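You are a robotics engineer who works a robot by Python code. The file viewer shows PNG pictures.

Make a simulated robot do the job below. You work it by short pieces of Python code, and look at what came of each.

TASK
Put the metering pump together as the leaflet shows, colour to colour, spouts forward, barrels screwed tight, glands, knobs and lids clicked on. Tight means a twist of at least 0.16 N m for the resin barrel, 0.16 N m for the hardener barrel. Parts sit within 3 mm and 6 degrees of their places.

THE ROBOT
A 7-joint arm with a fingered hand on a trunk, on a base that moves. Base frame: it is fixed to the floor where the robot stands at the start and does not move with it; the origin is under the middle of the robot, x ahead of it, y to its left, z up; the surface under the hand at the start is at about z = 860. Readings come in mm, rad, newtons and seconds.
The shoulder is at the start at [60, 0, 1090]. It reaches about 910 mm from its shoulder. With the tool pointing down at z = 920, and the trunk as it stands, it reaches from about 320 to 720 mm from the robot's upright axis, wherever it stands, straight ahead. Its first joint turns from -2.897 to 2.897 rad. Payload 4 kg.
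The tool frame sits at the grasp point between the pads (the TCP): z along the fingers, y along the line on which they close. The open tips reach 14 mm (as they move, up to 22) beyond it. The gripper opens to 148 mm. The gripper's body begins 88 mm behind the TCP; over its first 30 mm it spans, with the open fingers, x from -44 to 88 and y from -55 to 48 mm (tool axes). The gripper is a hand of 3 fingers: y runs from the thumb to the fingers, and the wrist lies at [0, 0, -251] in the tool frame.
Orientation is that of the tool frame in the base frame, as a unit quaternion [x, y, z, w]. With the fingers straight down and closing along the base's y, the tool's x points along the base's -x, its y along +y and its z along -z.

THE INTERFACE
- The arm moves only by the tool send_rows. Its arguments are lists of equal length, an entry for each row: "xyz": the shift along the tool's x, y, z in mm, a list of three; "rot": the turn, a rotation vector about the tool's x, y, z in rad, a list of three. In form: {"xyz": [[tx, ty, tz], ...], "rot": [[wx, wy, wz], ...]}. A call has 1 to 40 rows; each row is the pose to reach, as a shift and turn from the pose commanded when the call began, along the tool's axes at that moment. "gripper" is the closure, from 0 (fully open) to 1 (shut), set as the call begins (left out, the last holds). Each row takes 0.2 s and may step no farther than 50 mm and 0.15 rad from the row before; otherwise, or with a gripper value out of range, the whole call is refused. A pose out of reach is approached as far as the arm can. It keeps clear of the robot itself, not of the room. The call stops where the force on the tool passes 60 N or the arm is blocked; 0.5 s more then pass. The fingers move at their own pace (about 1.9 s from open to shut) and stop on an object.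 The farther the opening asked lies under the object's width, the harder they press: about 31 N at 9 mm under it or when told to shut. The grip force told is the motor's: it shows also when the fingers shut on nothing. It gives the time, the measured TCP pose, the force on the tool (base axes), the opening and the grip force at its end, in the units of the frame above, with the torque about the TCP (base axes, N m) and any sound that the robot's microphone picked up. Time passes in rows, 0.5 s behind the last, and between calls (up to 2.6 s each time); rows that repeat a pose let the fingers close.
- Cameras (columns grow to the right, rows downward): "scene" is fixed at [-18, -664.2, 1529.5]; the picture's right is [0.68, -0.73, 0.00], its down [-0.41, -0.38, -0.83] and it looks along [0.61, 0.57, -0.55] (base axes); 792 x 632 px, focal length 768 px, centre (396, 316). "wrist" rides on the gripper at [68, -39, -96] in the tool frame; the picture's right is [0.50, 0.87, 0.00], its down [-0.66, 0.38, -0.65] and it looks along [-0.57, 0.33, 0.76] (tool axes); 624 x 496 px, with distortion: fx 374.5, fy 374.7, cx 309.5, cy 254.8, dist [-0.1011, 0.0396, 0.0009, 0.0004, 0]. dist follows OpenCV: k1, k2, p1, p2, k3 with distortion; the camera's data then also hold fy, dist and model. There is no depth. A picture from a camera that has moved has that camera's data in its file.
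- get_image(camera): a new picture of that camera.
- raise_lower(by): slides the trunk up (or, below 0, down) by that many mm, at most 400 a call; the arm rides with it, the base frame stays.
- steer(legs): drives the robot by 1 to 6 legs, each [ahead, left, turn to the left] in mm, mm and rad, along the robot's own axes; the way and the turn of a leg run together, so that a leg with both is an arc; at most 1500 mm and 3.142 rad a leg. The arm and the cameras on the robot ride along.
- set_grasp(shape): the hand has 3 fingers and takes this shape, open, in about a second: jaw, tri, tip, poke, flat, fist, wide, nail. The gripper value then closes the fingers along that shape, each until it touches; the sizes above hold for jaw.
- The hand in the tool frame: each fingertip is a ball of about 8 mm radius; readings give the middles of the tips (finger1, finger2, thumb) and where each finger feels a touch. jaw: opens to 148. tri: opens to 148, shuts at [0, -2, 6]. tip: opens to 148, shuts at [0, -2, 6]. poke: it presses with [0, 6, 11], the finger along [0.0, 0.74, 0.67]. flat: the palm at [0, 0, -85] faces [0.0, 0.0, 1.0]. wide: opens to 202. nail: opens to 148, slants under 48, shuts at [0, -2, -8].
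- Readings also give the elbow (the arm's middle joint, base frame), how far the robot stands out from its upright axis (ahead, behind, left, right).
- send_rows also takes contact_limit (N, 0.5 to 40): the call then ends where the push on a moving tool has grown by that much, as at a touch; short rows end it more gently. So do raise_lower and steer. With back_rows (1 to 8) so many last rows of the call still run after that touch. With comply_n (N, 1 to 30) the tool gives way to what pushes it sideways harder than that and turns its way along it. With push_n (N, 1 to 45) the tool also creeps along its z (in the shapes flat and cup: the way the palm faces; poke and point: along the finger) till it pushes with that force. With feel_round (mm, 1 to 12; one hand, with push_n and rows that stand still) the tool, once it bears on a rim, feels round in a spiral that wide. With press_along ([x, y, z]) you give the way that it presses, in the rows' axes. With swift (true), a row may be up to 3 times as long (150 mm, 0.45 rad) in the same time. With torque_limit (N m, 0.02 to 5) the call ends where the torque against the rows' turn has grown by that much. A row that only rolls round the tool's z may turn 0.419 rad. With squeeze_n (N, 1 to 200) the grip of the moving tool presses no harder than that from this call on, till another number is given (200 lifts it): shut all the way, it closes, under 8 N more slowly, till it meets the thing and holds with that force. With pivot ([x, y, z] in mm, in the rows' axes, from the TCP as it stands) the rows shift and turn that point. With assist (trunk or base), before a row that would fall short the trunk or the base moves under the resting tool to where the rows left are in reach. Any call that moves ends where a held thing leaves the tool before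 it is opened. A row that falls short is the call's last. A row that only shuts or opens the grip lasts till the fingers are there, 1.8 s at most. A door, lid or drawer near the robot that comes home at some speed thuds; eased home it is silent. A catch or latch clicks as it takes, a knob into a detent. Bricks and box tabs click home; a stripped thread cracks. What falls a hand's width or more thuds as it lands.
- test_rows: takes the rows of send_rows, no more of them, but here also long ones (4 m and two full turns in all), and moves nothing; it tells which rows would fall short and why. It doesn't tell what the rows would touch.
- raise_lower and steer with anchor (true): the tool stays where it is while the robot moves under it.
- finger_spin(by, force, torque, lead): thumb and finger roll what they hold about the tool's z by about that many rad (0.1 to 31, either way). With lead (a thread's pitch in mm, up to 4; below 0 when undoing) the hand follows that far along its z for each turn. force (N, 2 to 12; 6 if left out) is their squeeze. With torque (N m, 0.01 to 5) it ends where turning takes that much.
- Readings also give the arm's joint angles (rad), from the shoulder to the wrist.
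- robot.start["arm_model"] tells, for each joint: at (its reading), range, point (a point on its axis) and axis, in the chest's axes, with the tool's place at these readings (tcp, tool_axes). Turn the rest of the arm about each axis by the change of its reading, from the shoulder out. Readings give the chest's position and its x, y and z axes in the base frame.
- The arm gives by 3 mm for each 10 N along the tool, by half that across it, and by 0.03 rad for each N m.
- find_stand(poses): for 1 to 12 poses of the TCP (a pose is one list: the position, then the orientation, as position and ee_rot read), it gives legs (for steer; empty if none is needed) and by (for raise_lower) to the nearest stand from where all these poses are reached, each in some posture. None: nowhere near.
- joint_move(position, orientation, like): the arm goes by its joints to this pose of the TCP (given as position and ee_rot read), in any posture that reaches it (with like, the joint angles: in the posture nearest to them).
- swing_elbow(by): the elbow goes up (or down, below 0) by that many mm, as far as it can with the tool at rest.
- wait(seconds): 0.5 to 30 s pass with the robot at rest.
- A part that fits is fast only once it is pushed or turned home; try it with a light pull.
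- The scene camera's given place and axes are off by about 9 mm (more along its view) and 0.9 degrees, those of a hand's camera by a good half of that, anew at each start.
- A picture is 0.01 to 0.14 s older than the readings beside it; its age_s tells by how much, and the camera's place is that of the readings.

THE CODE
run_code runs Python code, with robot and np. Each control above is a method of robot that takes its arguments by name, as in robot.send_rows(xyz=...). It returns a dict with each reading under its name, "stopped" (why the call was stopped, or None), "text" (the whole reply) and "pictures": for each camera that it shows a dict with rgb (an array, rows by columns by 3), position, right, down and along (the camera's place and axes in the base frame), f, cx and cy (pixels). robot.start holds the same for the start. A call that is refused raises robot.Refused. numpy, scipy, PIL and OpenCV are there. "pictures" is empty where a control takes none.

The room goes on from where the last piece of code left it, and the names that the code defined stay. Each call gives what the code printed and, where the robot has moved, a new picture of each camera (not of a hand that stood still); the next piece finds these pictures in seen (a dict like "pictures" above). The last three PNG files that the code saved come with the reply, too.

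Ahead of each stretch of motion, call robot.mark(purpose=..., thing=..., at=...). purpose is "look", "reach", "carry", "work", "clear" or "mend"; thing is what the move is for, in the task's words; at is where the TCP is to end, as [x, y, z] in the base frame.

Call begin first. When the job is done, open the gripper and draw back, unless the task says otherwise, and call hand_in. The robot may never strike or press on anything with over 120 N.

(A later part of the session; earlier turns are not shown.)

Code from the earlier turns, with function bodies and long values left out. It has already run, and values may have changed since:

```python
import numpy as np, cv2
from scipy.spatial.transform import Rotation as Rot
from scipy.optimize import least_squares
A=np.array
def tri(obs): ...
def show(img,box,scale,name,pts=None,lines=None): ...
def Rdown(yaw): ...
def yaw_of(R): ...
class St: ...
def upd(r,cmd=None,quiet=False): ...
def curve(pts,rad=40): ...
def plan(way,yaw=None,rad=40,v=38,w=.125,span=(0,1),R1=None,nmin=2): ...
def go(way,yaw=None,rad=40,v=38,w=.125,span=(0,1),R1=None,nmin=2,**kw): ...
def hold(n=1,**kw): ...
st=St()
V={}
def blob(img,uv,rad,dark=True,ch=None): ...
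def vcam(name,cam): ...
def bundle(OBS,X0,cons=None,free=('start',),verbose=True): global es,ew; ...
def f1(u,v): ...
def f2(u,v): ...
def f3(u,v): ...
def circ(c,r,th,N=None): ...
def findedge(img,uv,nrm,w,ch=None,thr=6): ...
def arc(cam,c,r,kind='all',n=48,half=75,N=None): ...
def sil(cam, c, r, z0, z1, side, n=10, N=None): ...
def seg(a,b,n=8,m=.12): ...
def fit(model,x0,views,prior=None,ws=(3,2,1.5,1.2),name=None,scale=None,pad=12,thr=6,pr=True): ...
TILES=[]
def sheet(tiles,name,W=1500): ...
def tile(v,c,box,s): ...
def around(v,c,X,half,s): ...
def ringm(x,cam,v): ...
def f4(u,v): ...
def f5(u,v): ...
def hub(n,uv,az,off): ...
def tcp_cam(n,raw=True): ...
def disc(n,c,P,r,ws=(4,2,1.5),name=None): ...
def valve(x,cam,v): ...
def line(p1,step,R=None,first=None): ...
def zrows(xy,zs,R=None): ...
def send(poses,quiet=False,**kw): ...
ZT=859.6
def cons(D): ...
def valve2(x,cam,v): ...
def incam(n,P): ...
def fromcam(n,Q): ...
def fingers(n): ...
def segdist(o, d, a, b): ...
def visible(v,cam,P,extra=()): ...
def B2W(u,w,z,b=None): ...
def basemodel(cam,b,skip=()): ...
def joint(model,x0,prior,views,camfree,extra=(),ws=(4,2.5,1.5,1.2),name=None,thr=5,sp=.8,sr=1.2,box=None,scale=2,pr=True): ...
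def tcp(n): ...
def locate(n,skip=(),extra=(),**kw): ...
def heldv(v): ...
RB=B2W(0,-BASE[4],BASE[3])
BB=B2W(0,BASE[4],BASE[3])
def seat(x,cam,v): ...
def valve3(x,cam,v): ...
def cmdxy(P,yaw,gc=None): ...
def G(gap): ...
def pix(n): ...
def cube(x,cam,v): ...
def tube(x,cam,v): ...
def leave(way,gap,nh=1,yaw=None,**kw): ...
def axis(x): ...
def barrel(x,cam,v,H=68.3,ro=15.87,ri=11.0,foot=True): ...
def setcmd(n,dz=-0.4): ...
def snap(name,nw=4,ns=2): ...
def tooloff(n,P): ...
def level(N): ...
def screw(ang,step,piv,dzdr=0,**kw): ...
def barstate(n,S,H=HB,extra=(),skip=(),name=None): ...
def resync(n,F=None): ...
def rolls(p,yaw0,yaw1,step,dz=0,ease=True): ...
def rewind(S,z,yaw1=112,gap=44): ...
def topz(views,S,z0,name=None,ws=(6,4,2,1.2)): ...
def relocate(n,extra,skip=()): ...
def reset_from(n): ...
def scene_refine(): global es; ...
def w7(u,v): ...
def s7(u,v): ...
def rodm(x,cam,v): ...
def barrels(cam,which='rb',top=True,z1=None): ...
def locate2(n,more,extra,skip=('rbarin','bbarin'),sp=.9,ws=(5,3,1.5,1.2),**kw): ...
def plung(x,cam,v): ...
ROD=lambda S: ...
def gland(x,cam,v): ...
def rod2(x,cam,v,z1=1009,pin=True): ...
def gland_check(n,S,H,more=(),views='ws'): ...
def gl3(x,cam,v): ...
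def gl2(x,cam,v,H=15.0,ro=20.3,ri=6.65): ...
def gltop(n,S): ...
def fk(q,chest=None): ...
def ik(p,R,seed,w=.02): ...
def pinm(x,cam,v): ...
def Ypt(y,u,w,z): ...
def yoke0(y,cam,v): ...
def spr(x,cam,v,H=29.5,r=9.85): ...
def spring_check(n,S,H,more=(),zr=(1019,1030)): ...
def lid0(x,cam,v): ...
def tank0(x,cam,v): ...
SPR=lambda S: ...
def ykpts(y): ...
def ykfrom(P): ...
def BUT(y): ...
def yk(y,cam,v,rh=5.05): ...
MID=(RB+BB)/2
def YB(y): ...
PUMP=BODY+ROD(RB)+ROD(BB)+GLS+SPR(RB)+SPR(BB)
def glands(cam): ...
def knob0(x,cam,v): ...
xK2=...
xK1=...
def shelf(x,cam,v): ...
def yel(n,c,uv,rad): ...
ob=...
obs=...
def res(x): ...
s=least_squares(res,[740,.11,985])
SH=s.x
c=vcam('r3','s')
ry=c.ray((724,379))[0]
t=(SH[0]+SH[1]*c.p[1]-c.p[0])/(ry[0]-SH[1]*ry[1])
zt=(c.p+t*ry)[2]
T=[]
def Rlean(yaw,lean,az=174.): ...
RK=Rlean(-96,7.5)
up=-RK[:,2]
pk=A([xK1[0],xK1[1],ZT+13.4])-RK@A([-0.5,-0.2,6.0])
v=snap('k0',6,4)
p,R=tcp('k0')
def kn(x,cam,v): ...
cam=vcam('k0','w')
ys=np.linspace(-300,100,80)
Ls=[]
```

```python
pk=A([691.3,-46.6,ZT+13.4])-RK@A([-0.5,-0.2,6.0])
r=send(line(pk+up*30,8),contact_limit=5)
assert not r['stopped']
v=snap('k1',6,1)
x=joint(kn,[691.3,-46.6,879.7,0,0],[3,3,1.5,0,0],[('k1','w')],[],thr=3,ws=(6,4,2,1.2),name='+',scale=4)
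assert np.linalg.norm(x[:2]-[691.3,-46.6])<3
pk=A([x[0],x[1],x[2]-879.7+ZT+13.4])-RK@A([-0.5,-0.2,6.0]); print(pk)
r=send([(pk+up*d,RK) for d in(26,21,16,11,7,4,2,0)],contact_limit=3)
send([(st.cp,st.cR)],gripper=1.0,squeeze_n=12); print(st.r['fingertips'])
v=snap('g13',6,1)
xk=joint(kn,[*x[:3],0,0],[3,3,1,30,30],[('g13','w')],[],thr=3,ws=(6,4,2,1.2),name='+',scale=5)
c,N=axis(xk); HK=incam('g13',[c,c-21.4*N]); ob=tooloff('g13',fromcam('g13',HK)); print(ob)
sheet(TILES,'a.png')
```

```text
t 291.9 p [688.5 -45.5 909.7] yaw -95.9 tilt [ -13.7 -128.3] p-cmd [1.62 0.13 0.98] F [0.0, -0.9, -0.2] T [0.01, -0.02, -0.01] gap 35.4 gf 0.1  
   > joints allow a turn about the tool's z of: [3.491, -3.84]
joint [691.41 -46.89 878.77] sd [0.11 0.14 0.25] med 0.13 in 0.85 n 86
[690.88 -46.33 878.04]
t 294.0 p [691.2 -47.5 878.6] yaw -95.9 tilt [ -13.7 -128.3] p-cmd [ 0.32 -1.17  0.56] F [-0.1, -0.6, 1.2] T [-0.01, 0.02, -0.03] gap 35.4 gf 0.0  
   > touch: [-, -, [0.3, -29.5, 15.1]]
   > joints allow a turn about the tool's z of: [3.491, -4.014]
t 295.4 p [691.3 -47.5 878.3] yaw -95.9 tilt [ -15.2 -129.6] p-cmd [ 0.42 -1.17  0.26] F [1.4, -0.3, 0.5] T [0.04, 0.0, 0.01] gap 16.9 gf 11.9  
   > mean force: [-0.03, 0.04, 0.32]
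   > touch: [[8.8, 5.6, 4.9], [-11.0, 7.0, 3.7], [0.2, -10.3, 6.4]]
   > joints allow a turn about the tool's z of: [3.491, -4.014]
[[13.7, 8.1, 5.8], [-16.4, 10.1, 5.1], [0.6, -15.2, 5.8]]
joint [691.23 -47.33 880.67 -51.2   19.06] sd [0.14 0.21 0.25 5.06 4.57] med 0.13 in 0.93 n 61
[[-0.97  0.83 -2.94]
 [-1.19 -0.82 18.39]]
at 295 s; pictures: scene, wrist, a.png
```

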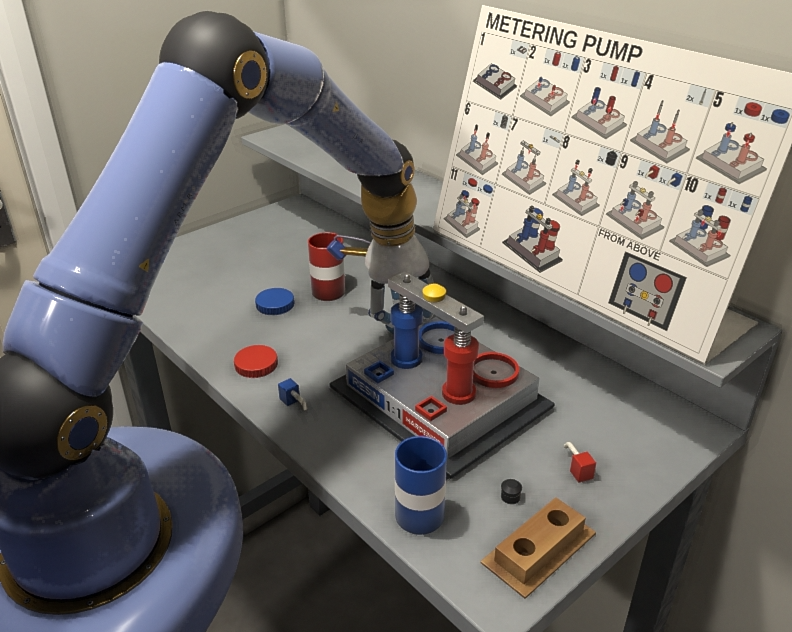

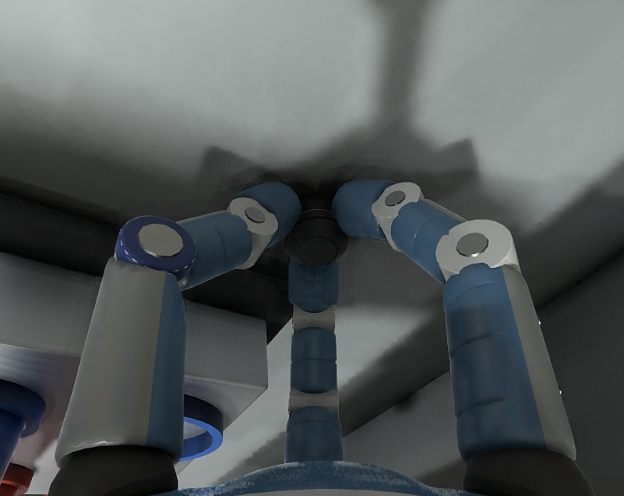

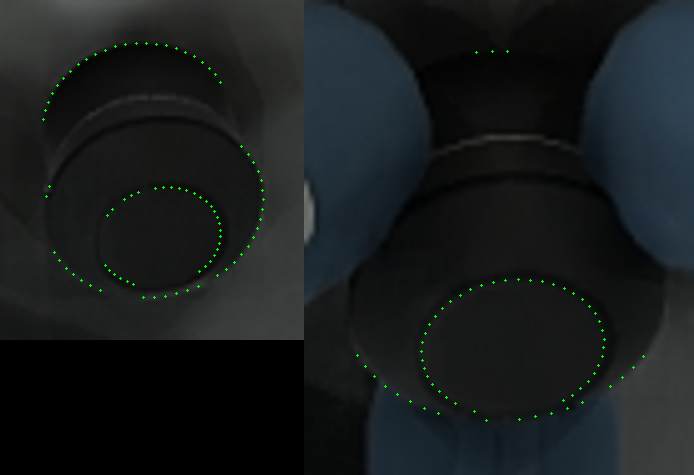

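```python
R1=level(A([xk[3],xk[4],1000.])); tgt=A([BB[0],BB[1],1044.])-R1@ob[1]; print(tgt)
robot.mark(purpose='carry',thing='knob',at=[*tgt[:2],1043])
p0=st.cp.copy()
go([p0+up*205,tgt+[0,0,26],tgt],R1=R1,rad=[45,16],span=(.45,.9),v=32)
v=snap('m1',8,6)
YK=ykfrom(A([[*MID[:2],1024.6],[*RB[:2],1024.6],[*BB[:2],1024.6],[*MID[:2],1034.6]]))
def kn(x,cam,v):
    c,N=axis(x); L=[arc(cam,c,6.5,n=48,N=N),arc(cam,c-4.9*N,11.9,(60,300),n=60,N=N),arc(cam,c-21.4*N,11.0,'near',half=85,N=N)]
    return L+[sil(cam,c,11.0,c[2]-20.5,c[2]-11,s,8,N) for s in(1,-1)]
def knob_check(n,S,H,more=()):
    P=fromcam(n,H); KN=[(P[0],P[1],12.5)]
    locate2(n,lambda c:barrels(c,top=False,z1=960),PUMP+YB(YK)+KN+list(more))
    P=fromcam(n,H); N=(P[0]-P[1])/21.4; print('expected',P-[S[0],S[1],0])
    xk=joint(kn,[*P[0],N[0]*1e3,N[1]*1e3],[2,2,2,50,50],[(n,'w'),(n,'s')],[],name='+',scale=7,thr=3,ws=(5,3,2,1.2))
    c,N=axis(xk); print('top',c-[S[0],S[1],0],'foot',c-21.4*N-[S[0],S[1],0])
    xp=joint(lambda x,cam,v:[sil(cam,[x[0],x[1],1030],4,1026,1031,s,8) for s in(1,-1)],S[:2],[1,1],[(n,'w'),(n,'s')],[],KN,name='+',scale=7,thr=3,ws=(3,2,1.5,1.2),pr=False); print('pin',xp-S[:2])
    sheet(TILES,'a.png'); return xk,xp
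xk,xp=knob_check('m1',BB,HK)
```

```text
[ 588.63 -140.03 1062.41]
t 298.6 p [ 590.2 -139.2 1063.2] yaw -96.1 tilt [  5.7 -78.2] p-cmd [1.57 0.83 0.79] F [0.5, 0.4, -0.5] T [-0.03, 0.03, -0.01] gap 16.9 gf 12.2  
   > touch: [[9.1, 5.1, 5.1], [-11.2, 6.8, 3.6], [-0.1, -10.0, 6.6]]
   > joints allow a turn about the tool's z of: [3.142, -3.142]
joint [] sd [] med 0.11 in 0.92 n 422
   m1 [-1.77 -1.05  0.04 -0.79 -1.21 -0.64] tcp [ 588.53 -139.77 1063.11] cmd [ 588.63 -140.03 1062.41] read [ 590.2 -139.2 1063.2]
expected [[  -0.13    0.21 1066.1 ]
 [  -0.08    0.19 1044.7 ]]
joint [ 589.12 -141.06 1065.99  -29.51   -9.39] sd [0.05 0.06 0.07 5.02 3.92] med 0.23 in 0.73 n 142
top [  -0.02   -0.03 1065.99] foot [   0.61    0.17 1044.6 ]
pin [ 0.08 -0.11]
at 299 s; pictures: scene, wrist, a.png
```

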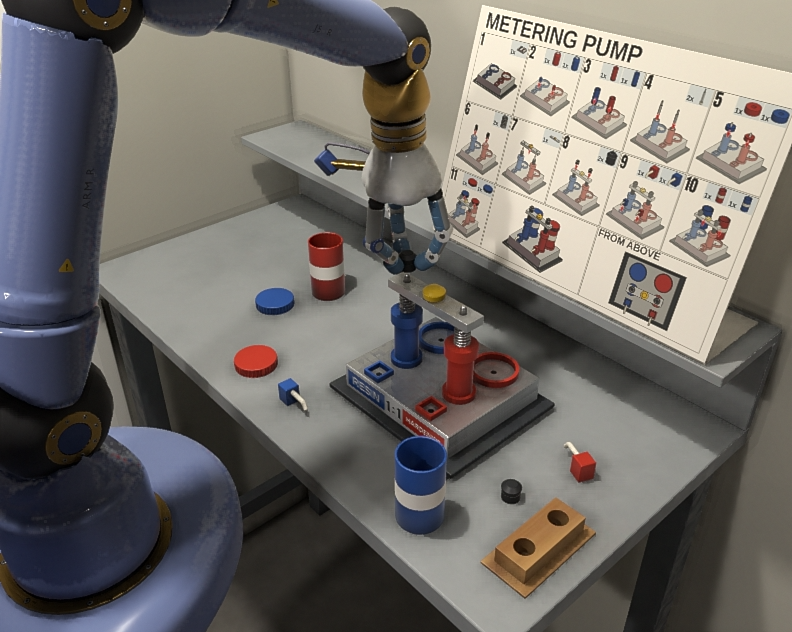

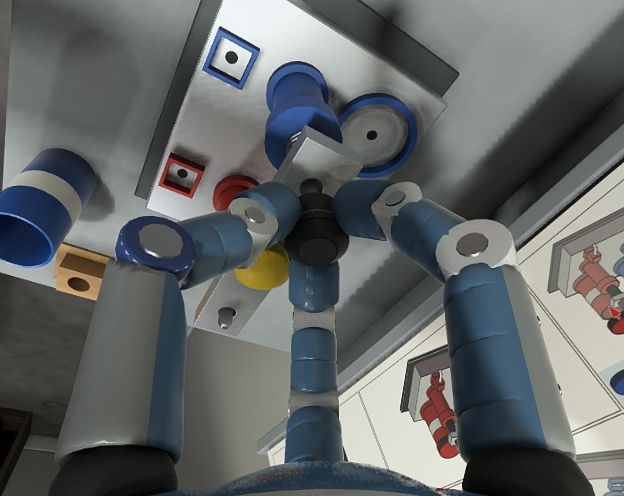

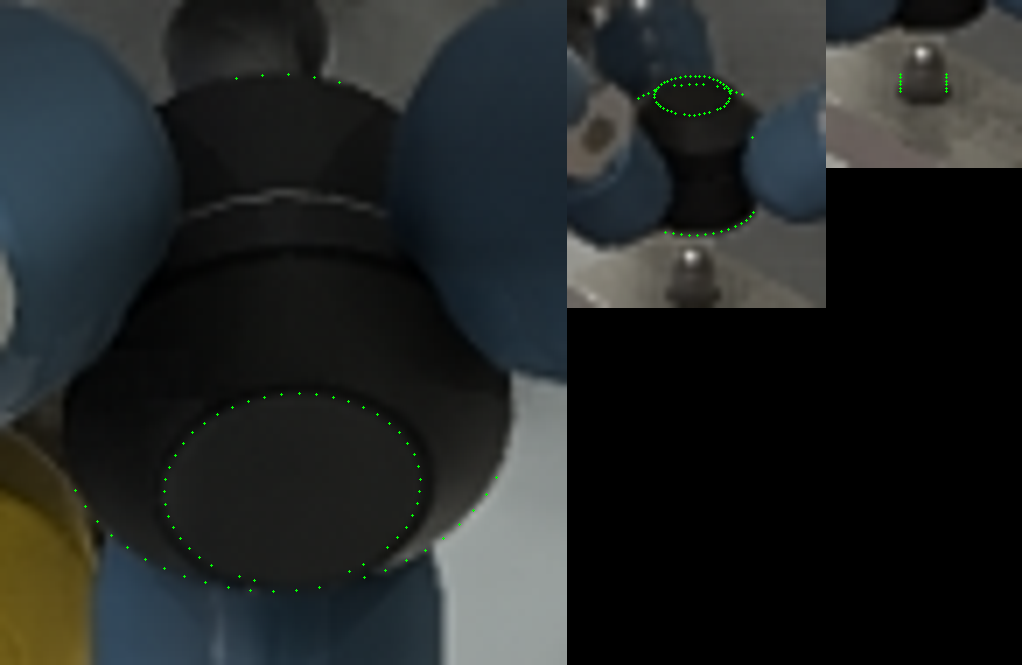

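```python
resync('m1')
R1=level([-.018,-.005,1]); xy=st.cp[:2]+[0.0,-0.1]
zs=[1061.5,1059,1056.5,1055]+list(np.arange(1053.5,1038,-1.4))
r=send(zrows(xy,zs,R1),contact_limit=5); print(st.cp)
v=snap('m2',6,4)
def knob_top(n,S,H,more=()):
    P=fromcam(n,H); KN=[(P[0],P[1],12.5)]
    locate2(n,lambda c:barrels(c,top=False,z1=960),PUMP+YB(YK)+KN+list(more),pr=False)
    P=fromcam(n,H); N=(P[0]-P[1])/21.4
    xk=joint(kn,[*P[0],N[0]*1e3,N[1]*1e3],[2,2,2,50,50],[(n,'w'),(n,'s')],[],thr=3,ws=(5,3,2,1.2),pr=False)
    print(n,'knob top',xk[:3]-[S[0],S[1],0],xk[3:],'tcp',tcp(n)[0]); return xk
knob_top('m2',BB,HK)
sheet([tile('m2','w',(250,130,380,290),4),around('m2','s',BB+[0,0,120],35,9)],'a.png')
```

```text
resync by [-0.09  0.26  1.1 ]
t 301.9 p [ 589.  -139.8 1045.2] yaw -96.0 tilt [ -1.8 -60.8] p-cmd [0. 0. 0.] F [-0.5, 0.5, 0.9] T [-0.02, 0.01, 0.0] gap 17.5 gf 11.6 STOP: stopped in row 14: the force on the tool changed by as much as was asked; the commanded pose now lies on the row's line, as far along as the tool got
   > touch: [[9.1, 5.0, 4.8], [-10.8, 6.9, 3.7], [-0.1, -8.5, 5.0]]
   > joints allow a turn about the tool's z of: [3.142, -3.142]
   > heard: snap
   > stopped in row 14: the force on the tool changed by as much as was asked; the commanded pose now lies on the row's line, as far along as the tool got
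[ 588.53 -139.87 1045.2 ]
m2 knob top [  -0.45    0.19 1047.77] [-18.52  -2.02] tcp [ 587.85 -139.75 1044.2 ]
at 302 s; pictures: scene, wrist, a.png
```

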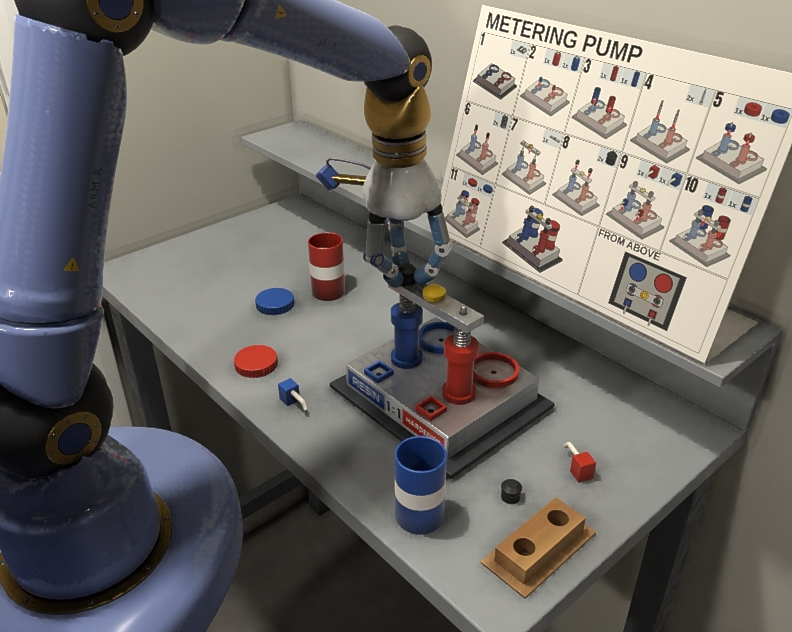

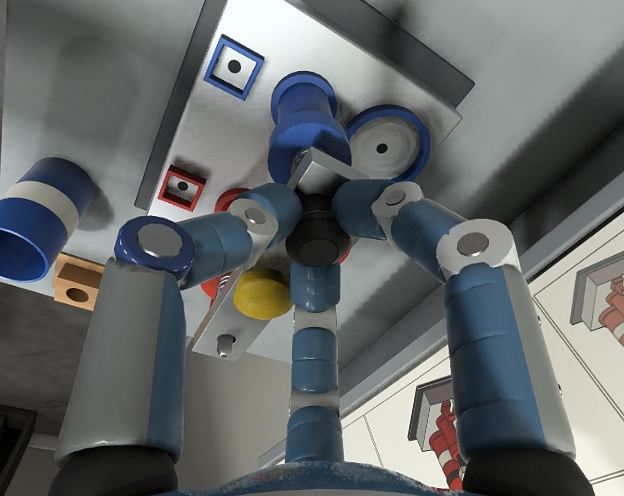

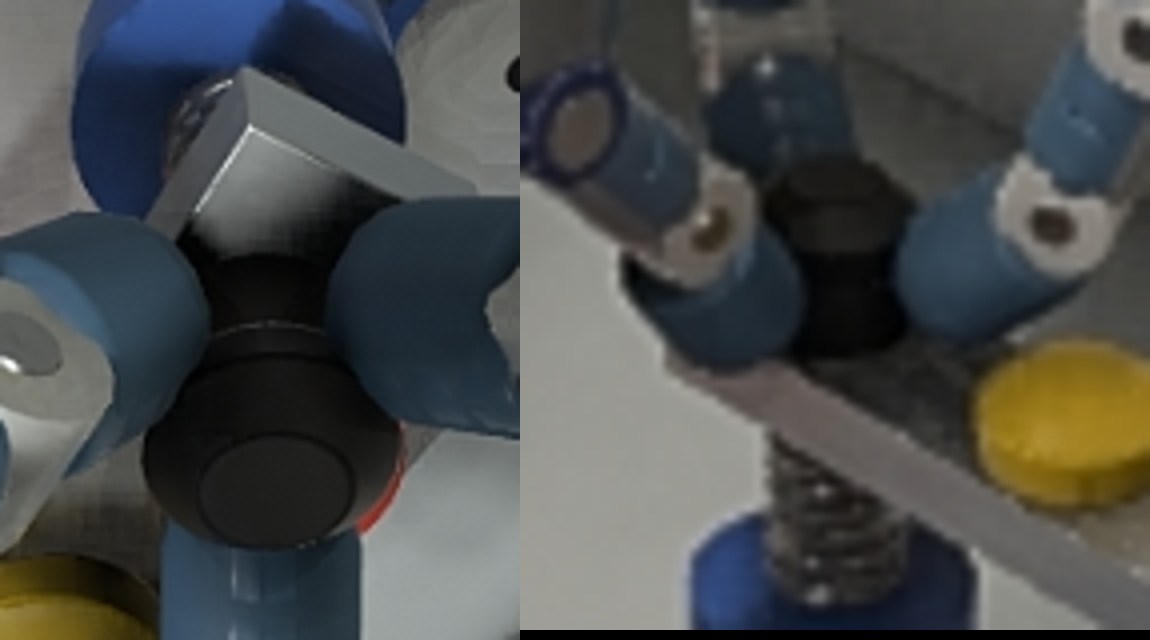

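```python
resync('m2',[0,0,1]); robot.mark(purpose='work',thing='knob',at=list(st.cp))
z0=st.cp[2]; xy=st.cp[:2].copy()
send(zrows(xy,[z0-1.5,z0-3,z0-3.5,z0-3.5,z0-3.5]))
snap('m3',4,3); knob_top('m3',BB,HK)
robot.mark(purpose='clear',thing='knob',at=[*BB[:2],1080])
send(zrows(xy,[z0+.5]),gripper=G(37),quiet=True)
xy=cmdxy(xK2,-96,[-0.7,0])
robot.mark(purpose='reach',thing='second knob',at=[*xy,877.5])
go([[*st.cp[:2],1100],[540,-300,1090],[*xy,1020],[*xy,908]],yaw=-96,rad=[26,50,40],span=(.1,.6))
v=snap('k2',6,5)
x=joint(kn,[*xK2[:2],879.7,0,0],[3,3,1.5,0,0],[('k2','w')],[],thr=3,ws=(6,4,2,1.2),name='+',scale=4)
TILES.append(around('k2','s',MID+[0,0,120],60,6)); sheet(TILES,'a.png')
```

```text
resync by [-0.68  0.11 -0.9 ]
t 303.0 p [ 589.3 -139.7 1042.9] yaw -96.0 tilt [ -1.9 -63.6] p-cmd [1.45 0.05 2.1 ] F [0.1, -0.2, 8.9] T [0.0, -0.05, 0.03] gap 18.0 gf 12.4  
   > mean force: [-0.06, 0.24, 7.42]
   > touch: [[8.9, 6.0, 5.0], [-11.8, 6.8, 4.4], [0.5, -8.6, 4.6]]
   > joints allow a turn about the tool's z of: [3.142, -3.142]
m3 knob top [   0.34   -0.34 1047.72] [-14.06  -7.1 ] tcp [ 588.3  -140.14 1043.37]
t 307.1 p [ 522.7 -358.8  907.4] yaw -96.0 tilt [ 1.3 -1.5] p-cmd [ 1.58 -0.39 -0.6 ] F [0.5, -0.4, 0.1] T [-0.01, 0.01, -0.02] gap 37.2 gf 0.1  
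   > joints allow a turn about the tool's z of: [4.363, -3.316]
joint [ 519.42 -358.92  879.55] sd [0.07 0.12 0.22] med 0.16 in 0.92 n 119
at 307 s; pictures: scene, wrist, a.png
```

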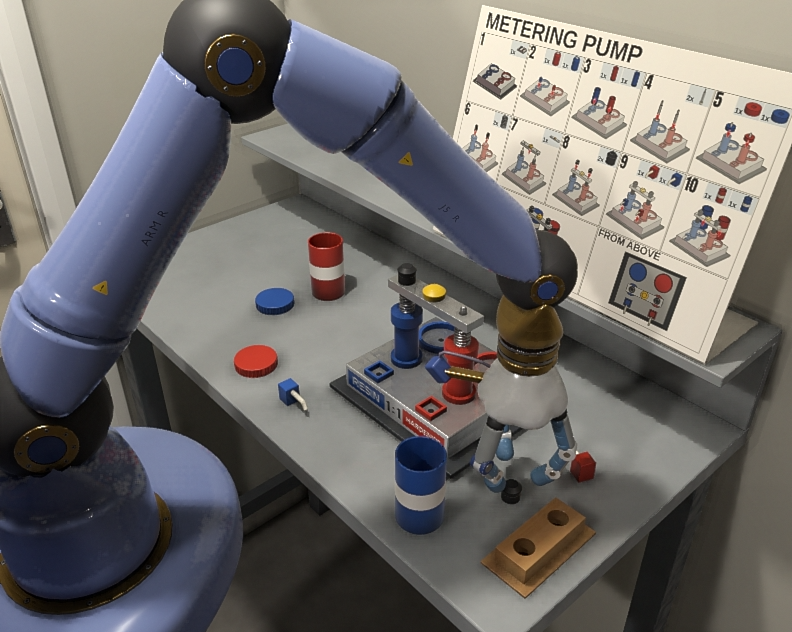

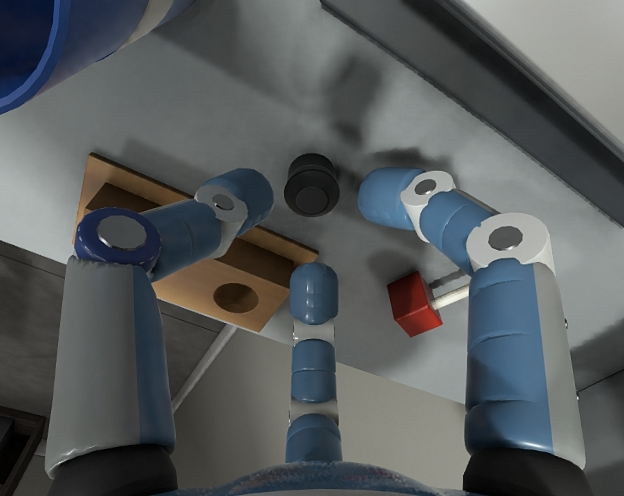

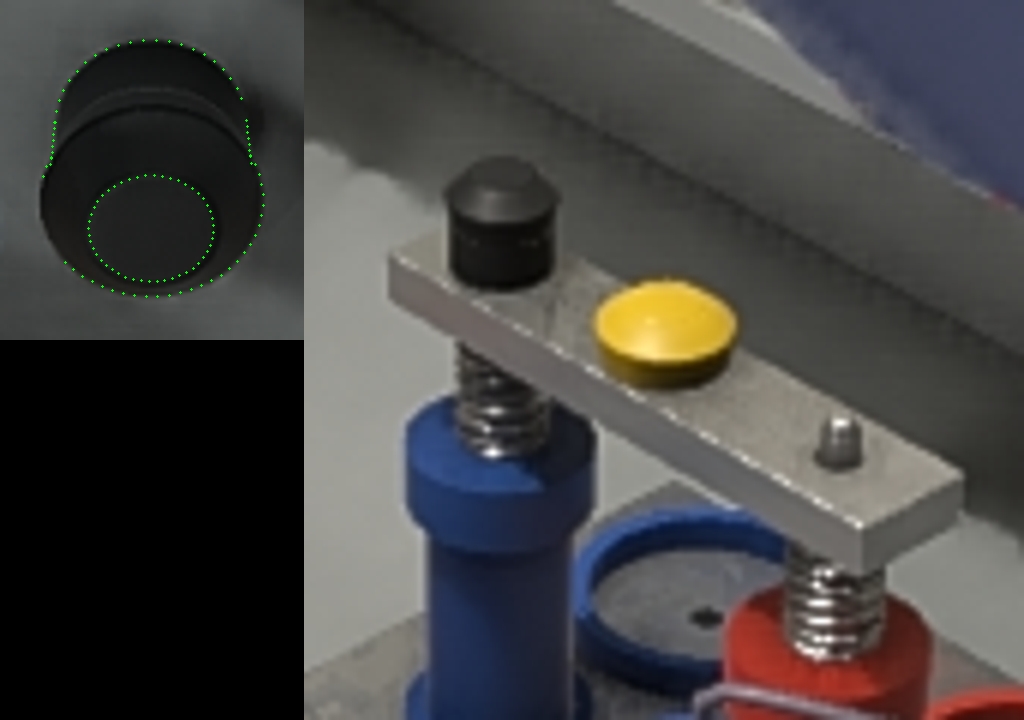

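```python
import inspect
xy=cmdxy(x,-96,[-0.7,0]); print(xy)
robot.mark(purpose='reach',thing='second knob',at=[float(xy[0]),float(xy[1]),877.5])
r=send([(A([xy[0],xy[1],900.]),st.cR)]+zrows(xy,[893,887,882,879,877.5]),contact_limit=6)
print(r['stopped'])
if not r['stopped']:
    r=send([(st.cp,st.cR)]*3,gripper=1,squeeze_n=12)
    snap('k2g')
    print(r['text'])
```

```text
[ 519.49 -358.22]
t 309.0 p [ 521.8 -358.8  878.9] yaw -96.0 tilt [ 1.3 -1.5] p-cmd [ 2.31 -0.58  1.4 ] F [0.5, -0.6, -0.1] T [0.04, -0.01, 0.02] gap 37.2 gf 0.2  
   > joints allow a turn about the tool's z of: [4.363, -3.316]
None
t 310.5 p [ 521.9 -358.8  878.6] yaw -96.0 tilt [ 1.3 -1.5] p-cmd [ 2.41 -0.58  1.1 ] F [-1.1, -1.0, -1.2] T [0.0, -0.01, 0.0] gap 19.7 gf 11.8  
   > mean force: [0.16, 0.19, -0.05]
   > touch: [[8.7, 4.1, 4.4], [-11.1, 4.6, 3.7], [0.4, -12.5, 3.9]]
   > joints allow a turn about the tool's z of: [4.363, -3.316]
time_s: 310.5
position: [521.9, -358.8, 878.6]
ee_rot: [0.743, 0.669, 0.001, 0.0]
ft_force: [-1.1, -1.0, -1.2]
mean force: [0.16, 0.19, -0.05]
torque: [0.0, -0.01, 0.0]
finger_gap: 19.7
finger_force: 11.8
shape: jaw
fingertips: [[12.9, 8.5, 4.8], [-14.7, 8.1, 5.0], [0.1, -17.3, 5.2]]
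touch: [[8.7, 4.1, 4.4], [-11.1, 4.6, 3.7], [0.4, -12.5, 3.9]]
joint angles: [0.422, 0.571, -0.199, 1.89, 0.169, 0.698, -0.618]
elbow: [339.2, -207.3, 1354.8]
joints allow a turn about the tool's z of: [4.363, -3.316]
trunk travel left (down, up): [-525.0, 65.0]
robot x, y, heading: [91.3, -115.6, -0.002]
stands out: [489.0, 352.0, 320.0, 321.0]
chest position: [89.7, -115.7, 1090.2]
chest axes: [[1.0, -0.0001, -0.0001], [0.0001, 1.0, 0.0], [0.0001, 0.0, 1.0]]
at 311 s; pictures: scene, wrist
```

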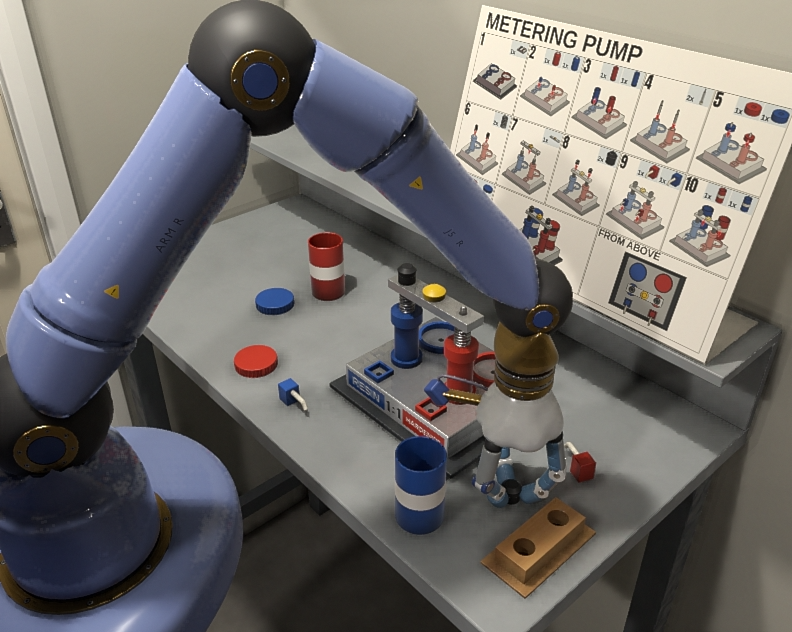

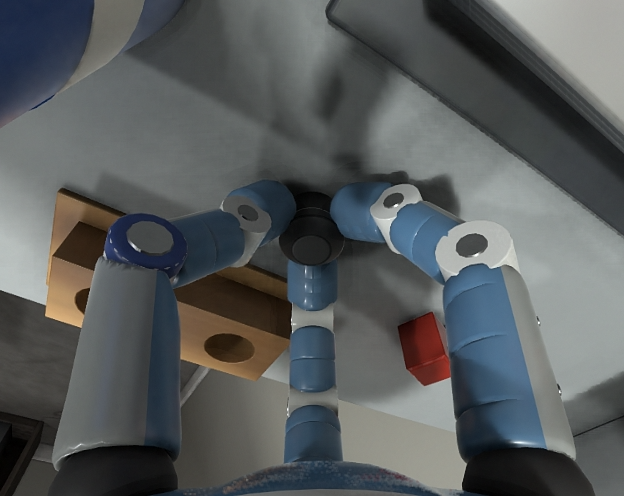

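```python
TILES.clear()
n='k2g'
xk=joint(kn,[*x[:3],0,0],[3,3,.3,30,30],[(n,'w')],[],name='+',scale=7,thr=3,ws=(6,4,2,1.2))
c,N=axis(xk); print(xk, tooloff(n,c))
HK2=incam(n,[c,c-21.4*N]); print(HK2, HK)
sheet(TILES,'a.png')
```

```text
joint [ 517.59 -359.33  880.42  -34.18   -2.37] sd [0.07 0.13 0.17 5.24 3.43] med 0.11 in 0.96 n 77
[ 517.59 -359.33  880.42  -34.18   -2.37] [-1.3  -1.77 -3.32]
[[  0.54  -1.56 131.9 ]
 [  1.25 -15.45 148.16]] [[  2.96  -1.02 132.86]
 [  1.47 -15.55 148.5 ]]
at 311 s; pictures: a.png
```

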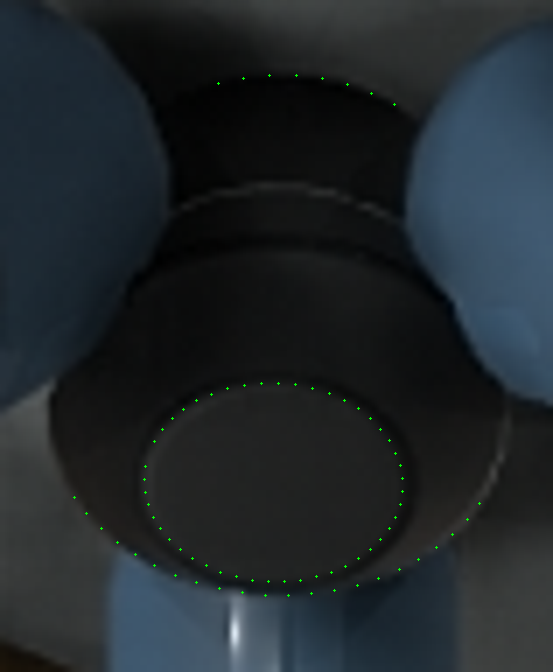

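```python
P=fromcam('k2g',HK2); off=tooloff('k2g',P[1]); N=(P[0]-P[1])/21.4
R1=level(N*[.8,.8,1])
tgt=A([RB[0],RB[1],1044.5])-R1@off; print(off,tgt)
robot.mark(purpose='carry',thing='second knob',at=[float(tgt[0]),float(tgt[1]),1044.])
way=[[519.5,-358.2,980],[535,-325,1095],[tgt[0],tgt[1],1095],tgt]
print(go(way,R1=R1,test=True)['text'][:300])
r=go(way,R1=R1)
snap('k2a')
TILES.clear()
xk,xp=knob_check('k2a',RB,HK2)
```

```text
[-1.17 -1.08 18.07] [ 580.77 -235.26 1062.53]
every row is in reach
fingertips at the last pose, as now bent (base frame): [[592.0, -224.0, 1058.0], [589.0, -251.0, 1058.0], [566.0, -234.0, 1058.0]]
every row is in reach
fingertips at the last pose, as now bent (base frame): [[592.0, -224.0, 1058.0], [589.0, -251.0, 1058.0], [566.0, -234.0, 1058.0]]
t 313.3 p [ 582.1 -234.8 1062. ] yaw -95.9 tilt [-2.8 27. ] p-cmd [ 1.33  0.46 -0.53] F [0.7, 0.2, -0.6] T [0.05, 0.01, 0.01] gap 20.2 gf 12.0  
   > touch: [[8.7, 5.0, 4.2], [-10.9, 4.8, 4.2], [-0.2, -10.9, 4.4]]
   > joints allow a turn about the tool's z of: [4.014, -2.967]
joint [] sd [] med 0.11 in 0.92 n 302
   k2a [-0.82  0.26 -1.66 -0.63 -0.36  1.53] tcp [ 581.63 -235.05 1061.71] cmd [ 580.77 -235.26 1062.53] read [ 582.1 -234.8 1062. ]
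expected [[   0.72    0.21 1065.09]
 [   0.89    0.11 1043.69]]
joint [ 579.85 -235.72 1065.72   -5.71   22.35] sd [0.04 0.06 0.07 5.31 4.1 ] med 0.18 in 0.82 n 131
top [   0.76    0.63 1065.72] foot [   0.88    0.15 1044.33]
pin [ 0.14 -0.27]
at 313 s; pictures: scene, wrist, a.png
```

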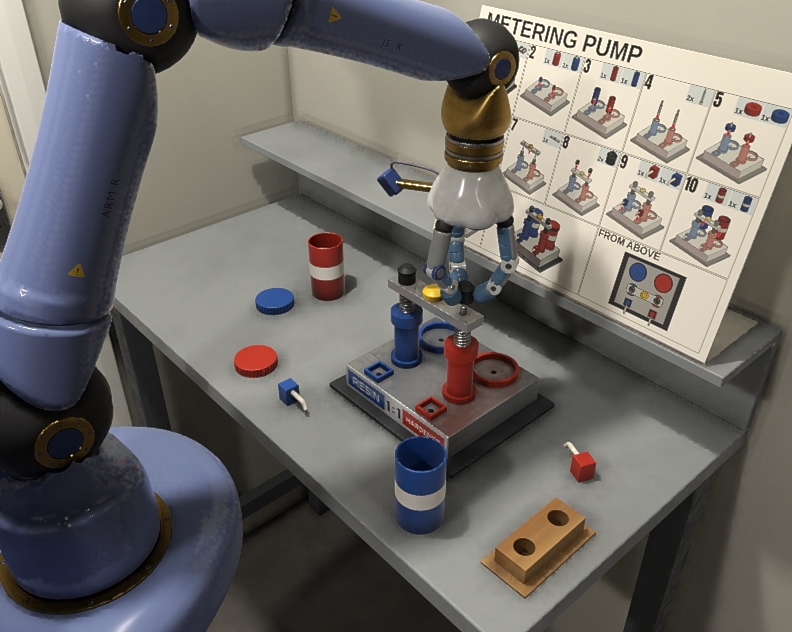

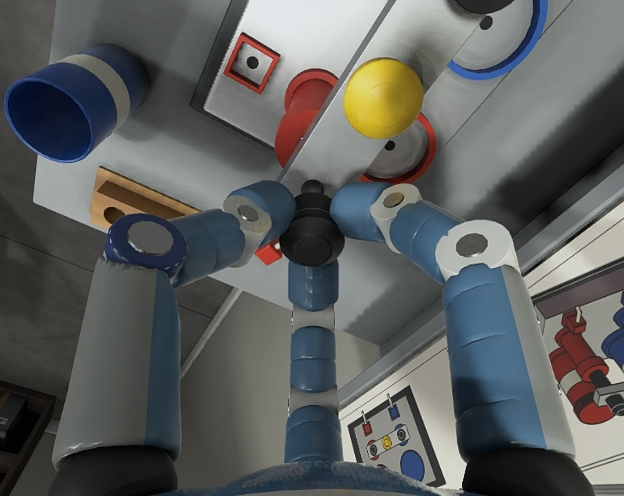

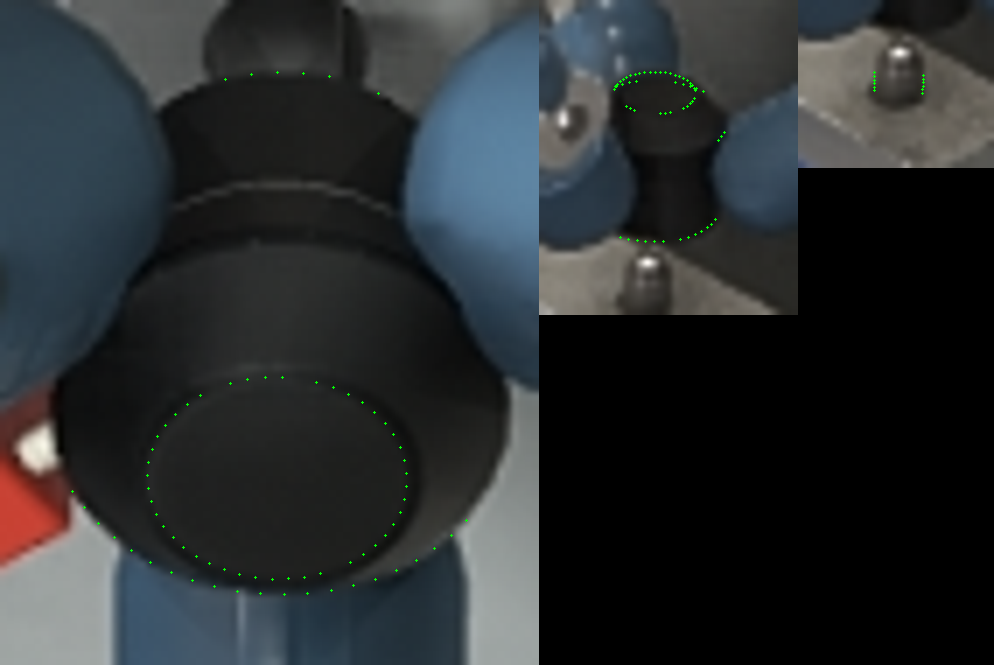

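```python
resync('k2a')
c,N=axis(xk); foot=c-21.4*N; p,R=tcp('k2a')
R1=level(N*[.6,.6,1]); dR=R1@st.cR.T
xy=(A([xp[0],xp[1],0])-dR@(foot-p))[:2]; print(xy, st.cp)
robot.mark(purpose='work',thing='second knob',at=[float(xy[0]),float(xy[1]),1043.])
zs=[1059,1056.5]+list(np.arange(1055,1043.5,-1.4))
r=send(zrows(xy,zs,R1),contact_limit=5)
print(r['stopped'], r.get('heard'))
snap('k2b'); knob_top('k2b',RB,HK2)
```

```text
resync by [ 0.85  0.21 -0.42]
[ 580.94 -235.71] [ 581.63 -235.05 1062.11]
t 315.9 p [ 581.6 -237.1 1046.4] yaw -96.0 tilt [14.3 29. ] p-cmd [ 0.66 -1.39  2.6 ] F [0.2, -0.8, 1.6] T [0.02, -0.03, -0.01] gap 20.3 gf 12.1  
   > touch: [[9.3, 4.3, 3.4], [-10.1, 4.5, 3.8], [0.4, -11.7, 3.7]]
   > joints allow a turn about the tool's z of: [4.014, -2.967]
None None
k2b knob top [   0.02   -0.42 1048.79] [-11.54   3.43] tcp [ 581.11 -236.28 1044.53]
at 316 s; pictures: scene, wrist
```

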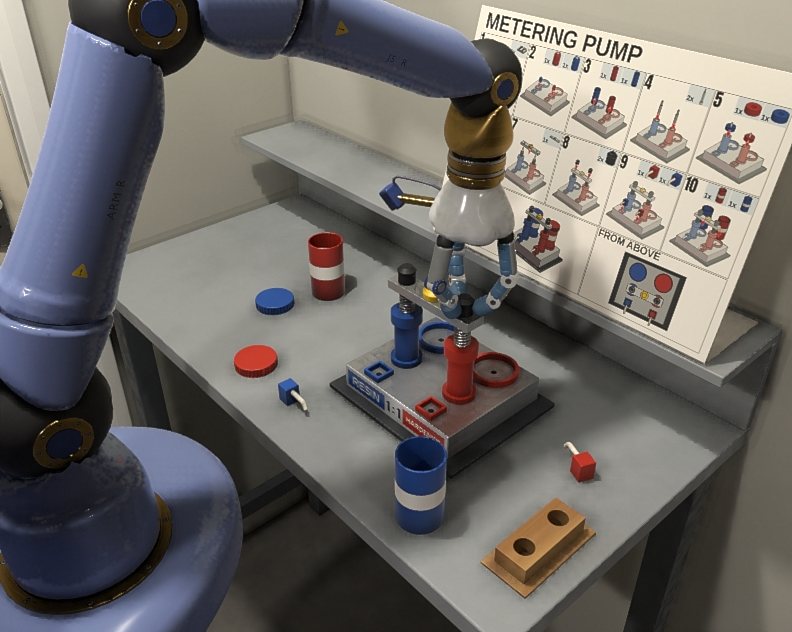

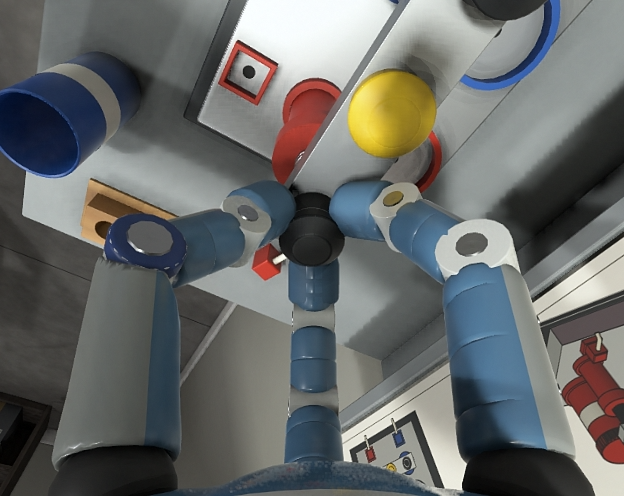

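```python
z=st.cp[2]
r=send(zrows(st.cp[:2],[z-1,z-2,z-3,z-4,z-4]),contact_limit=8)
print(r['stopped']); print([l for l in r['text'].split('\n') if 'heard' in l or 'sound' in l])
snap('k2c'); knob_top('k2c',RB,HK2)
```

```text
t 317.2 p [ 582.1 -235.7 1042.5] yaw -95.9 tilt [12.7 27.6] p-cmd [1.16 0.01 2.7 ] F [-0.2, 0.2, 7.7] T [0.02, 0.04, 0.02] gap 20.4 gf 12.3  
   > touch: [[8.5, 4.2, 4.6], [-10.0, 5.2, 3.8], [-0.1, -12.2, 3.9]]
   > joints allow a turn about the tool's z of: [4.014, -2.967]
   > heard: snap
None
['heard: snap']
k2c knob top [  -0.03   -0.78 1047.76] [-12.82  -8.  ] tcp [ 581.26 -236.44 1042.61]
at 317 s; pictures: scene, wrist
```

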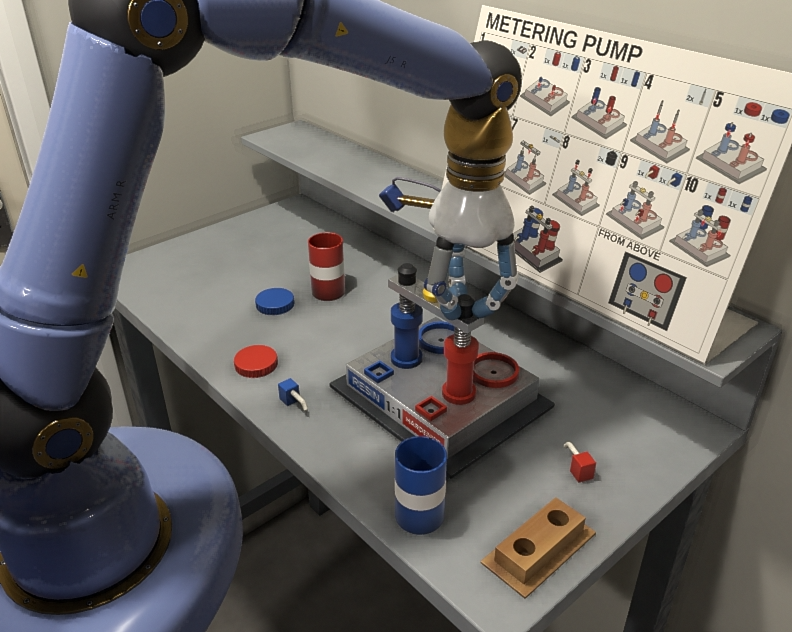

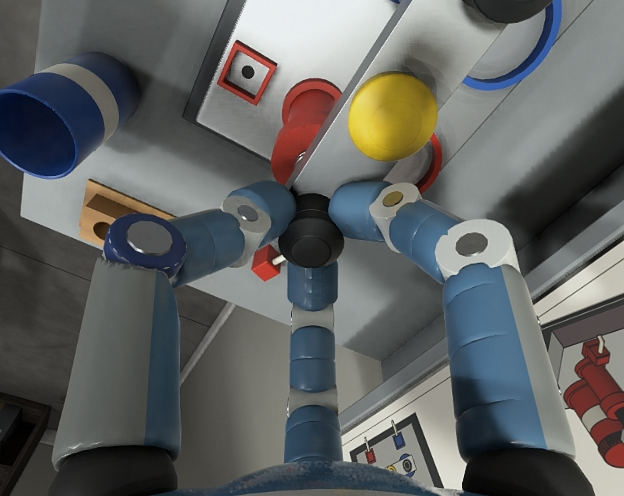

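```python
print(list(V.keys()))
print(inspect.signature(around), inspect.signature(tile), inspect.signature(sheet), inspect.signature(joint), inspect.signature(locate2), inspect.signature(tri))
def vis(n,cam,X,m=20):
    try: c=vcam(n,cam)
    except Exception as e: return None
    X=A(X,float); d=(X-c.p)@c.R
    if d[2]<30: return None
    uv=c.proj(X[None])[0] if True else None
    W,H=(624,496) if cam=='w' else (792,632)
    if m<uv[0]<W-m and m<uv[1]<H-m and abs(d[0]/d[2])<1.1 and abs(d[1]/d[2])<1: return (np.linalg.norm(d),uv)
for X in ([604.2,-401.4,875],[467,-45,875]):
    L=[(n,vis(n,'w',X)) for n in V]
    print(X,[(n,int(v[0]),v[1].astype(int).tolist()) for n,v in L if v is not None])
```

```text
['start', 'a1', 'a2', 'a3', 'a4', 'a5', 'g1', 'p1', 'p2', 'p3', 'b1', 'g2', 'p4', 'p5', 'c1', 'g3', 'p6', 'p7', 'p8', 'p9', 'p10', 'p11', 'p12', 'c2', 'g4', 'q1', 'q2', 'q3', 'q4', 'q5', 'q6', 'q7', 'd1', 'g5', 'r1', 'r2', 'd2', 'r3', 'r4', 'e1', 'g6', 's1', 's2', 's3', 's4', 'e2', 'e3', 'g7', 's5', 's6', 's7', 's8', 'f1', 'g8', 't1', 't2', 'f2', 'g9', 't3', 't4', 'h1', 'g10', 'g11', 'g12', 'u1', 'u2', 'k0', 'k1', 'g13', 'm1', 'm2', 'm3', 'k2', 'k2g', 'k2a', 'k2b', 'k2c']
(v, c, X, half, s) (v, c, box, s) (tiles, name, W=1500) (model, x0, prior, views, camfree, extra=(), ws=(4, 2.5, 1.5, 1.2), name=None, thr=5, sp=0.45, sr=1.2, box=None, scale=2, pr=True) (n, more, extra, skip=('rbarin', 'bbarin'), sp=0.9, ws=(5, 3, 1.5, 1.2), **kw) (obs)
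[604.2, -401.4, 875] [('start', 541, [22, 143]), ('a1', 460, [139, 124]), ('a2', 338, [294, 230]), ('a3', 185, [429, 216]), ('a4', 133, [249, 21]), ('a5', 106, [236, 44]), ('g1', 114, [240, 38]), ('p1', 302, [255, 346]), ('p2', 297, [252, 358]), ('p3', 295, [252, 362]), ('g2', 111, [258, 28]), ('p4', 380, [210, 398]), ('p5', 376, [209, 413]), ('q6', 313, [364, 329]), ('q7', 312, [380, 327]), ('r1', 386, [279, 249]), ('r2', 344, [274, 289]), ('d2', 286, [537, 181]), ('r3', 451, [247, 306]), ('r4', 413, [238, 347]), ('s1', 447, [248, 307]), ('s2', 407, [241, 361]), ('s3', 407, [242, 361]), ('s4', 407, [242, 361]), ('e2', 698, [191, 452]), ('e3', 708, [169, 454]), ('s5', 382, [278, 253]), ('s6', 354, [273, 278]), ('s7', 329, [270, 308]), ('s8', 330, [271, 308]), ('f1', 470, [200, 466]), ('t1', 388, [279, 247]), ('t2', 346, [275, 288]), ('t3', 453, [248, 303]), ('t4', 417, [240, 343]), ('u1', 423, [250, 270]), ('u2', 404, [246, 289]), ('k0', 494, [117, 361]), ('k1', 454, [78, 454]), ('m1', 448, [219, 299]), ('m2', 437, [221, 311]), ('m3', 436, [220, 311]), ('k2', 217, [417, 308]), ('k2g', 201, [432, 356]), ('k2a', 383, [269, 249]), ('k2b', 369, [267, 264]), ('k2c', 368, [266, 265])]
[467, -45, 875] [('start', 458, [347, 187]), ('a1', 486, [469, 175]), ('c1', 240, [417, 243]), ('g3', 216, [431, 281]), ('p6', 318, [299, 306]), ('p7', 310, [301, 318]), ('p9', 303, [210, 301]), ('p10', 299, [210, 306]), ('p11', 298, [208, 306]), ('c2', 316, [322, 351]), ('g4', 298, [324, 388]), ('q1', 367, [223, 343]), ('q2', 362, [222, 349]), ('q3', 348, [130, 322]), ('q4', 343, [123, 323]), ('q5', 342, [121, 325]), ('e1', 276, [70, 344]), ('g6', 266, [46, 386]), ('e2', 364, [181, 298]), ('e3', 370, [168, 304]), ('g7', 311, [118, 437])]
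at 317 s; pictures: none, as the robot has not moved
```

```python
from PIL import Image
import cv2
def cropv(n,cam,X,half,out=300):
    c=vcam(n,cam); X=A(X,float); uv=c.proj(X[None])[0]; d=np.linalg.norm(X-c.p); f=374.5 if cam=='w' else 768
    h=half*f/d; img=V[n][cam] if not isinstance(V[n][cam],dict) else V[n][cam]['rgb']
    img=np.asarray(img).astype(np.uint8); s=out/(2*h)
    M=A([[s,0,out/2-s*uv[0]],[0,s,out/2-s*uv[1]]]); o=cv2.warpAffine(img,M,(out,out),flags=cv2.INTER_CUBIC)
    cv2.putText(o,n+cam,(4,14),0,.5,(255,255,0),1); return o
print(V['a3'].keys())
def grid(L,nc,name):
    while len(L)%nc: L.append(np.zeros_like(L[0]))
    Image.fromarray(np.vstack([np.hstack(L[i:i+nc]) for i in range(0,len(L),nc)])).save(name)
try:
    grid([cropv(n,'w',[608,-392,875],45,370) for n in ['a2','a3','a4','a5','g1','g2','d2','k2']],4,'a.png')
    grid([cropv(n,'w',[467,-55,875],45,370) for n in ['start','c1','g3','p10','q2','e1','g6']]+[cropv('k2c','s',[467,-55,875],45,370)],4,'b.png')
except Exception as e:
    print(e, {k:type(v) for k,v in V['a3'].items()})
```

```text
dict_keys(['w', 's', 'p', 'R', 'cp', 'cR', 'tips', 'q', 'e'])
at 317 s; pictures: a.png, b.png
```

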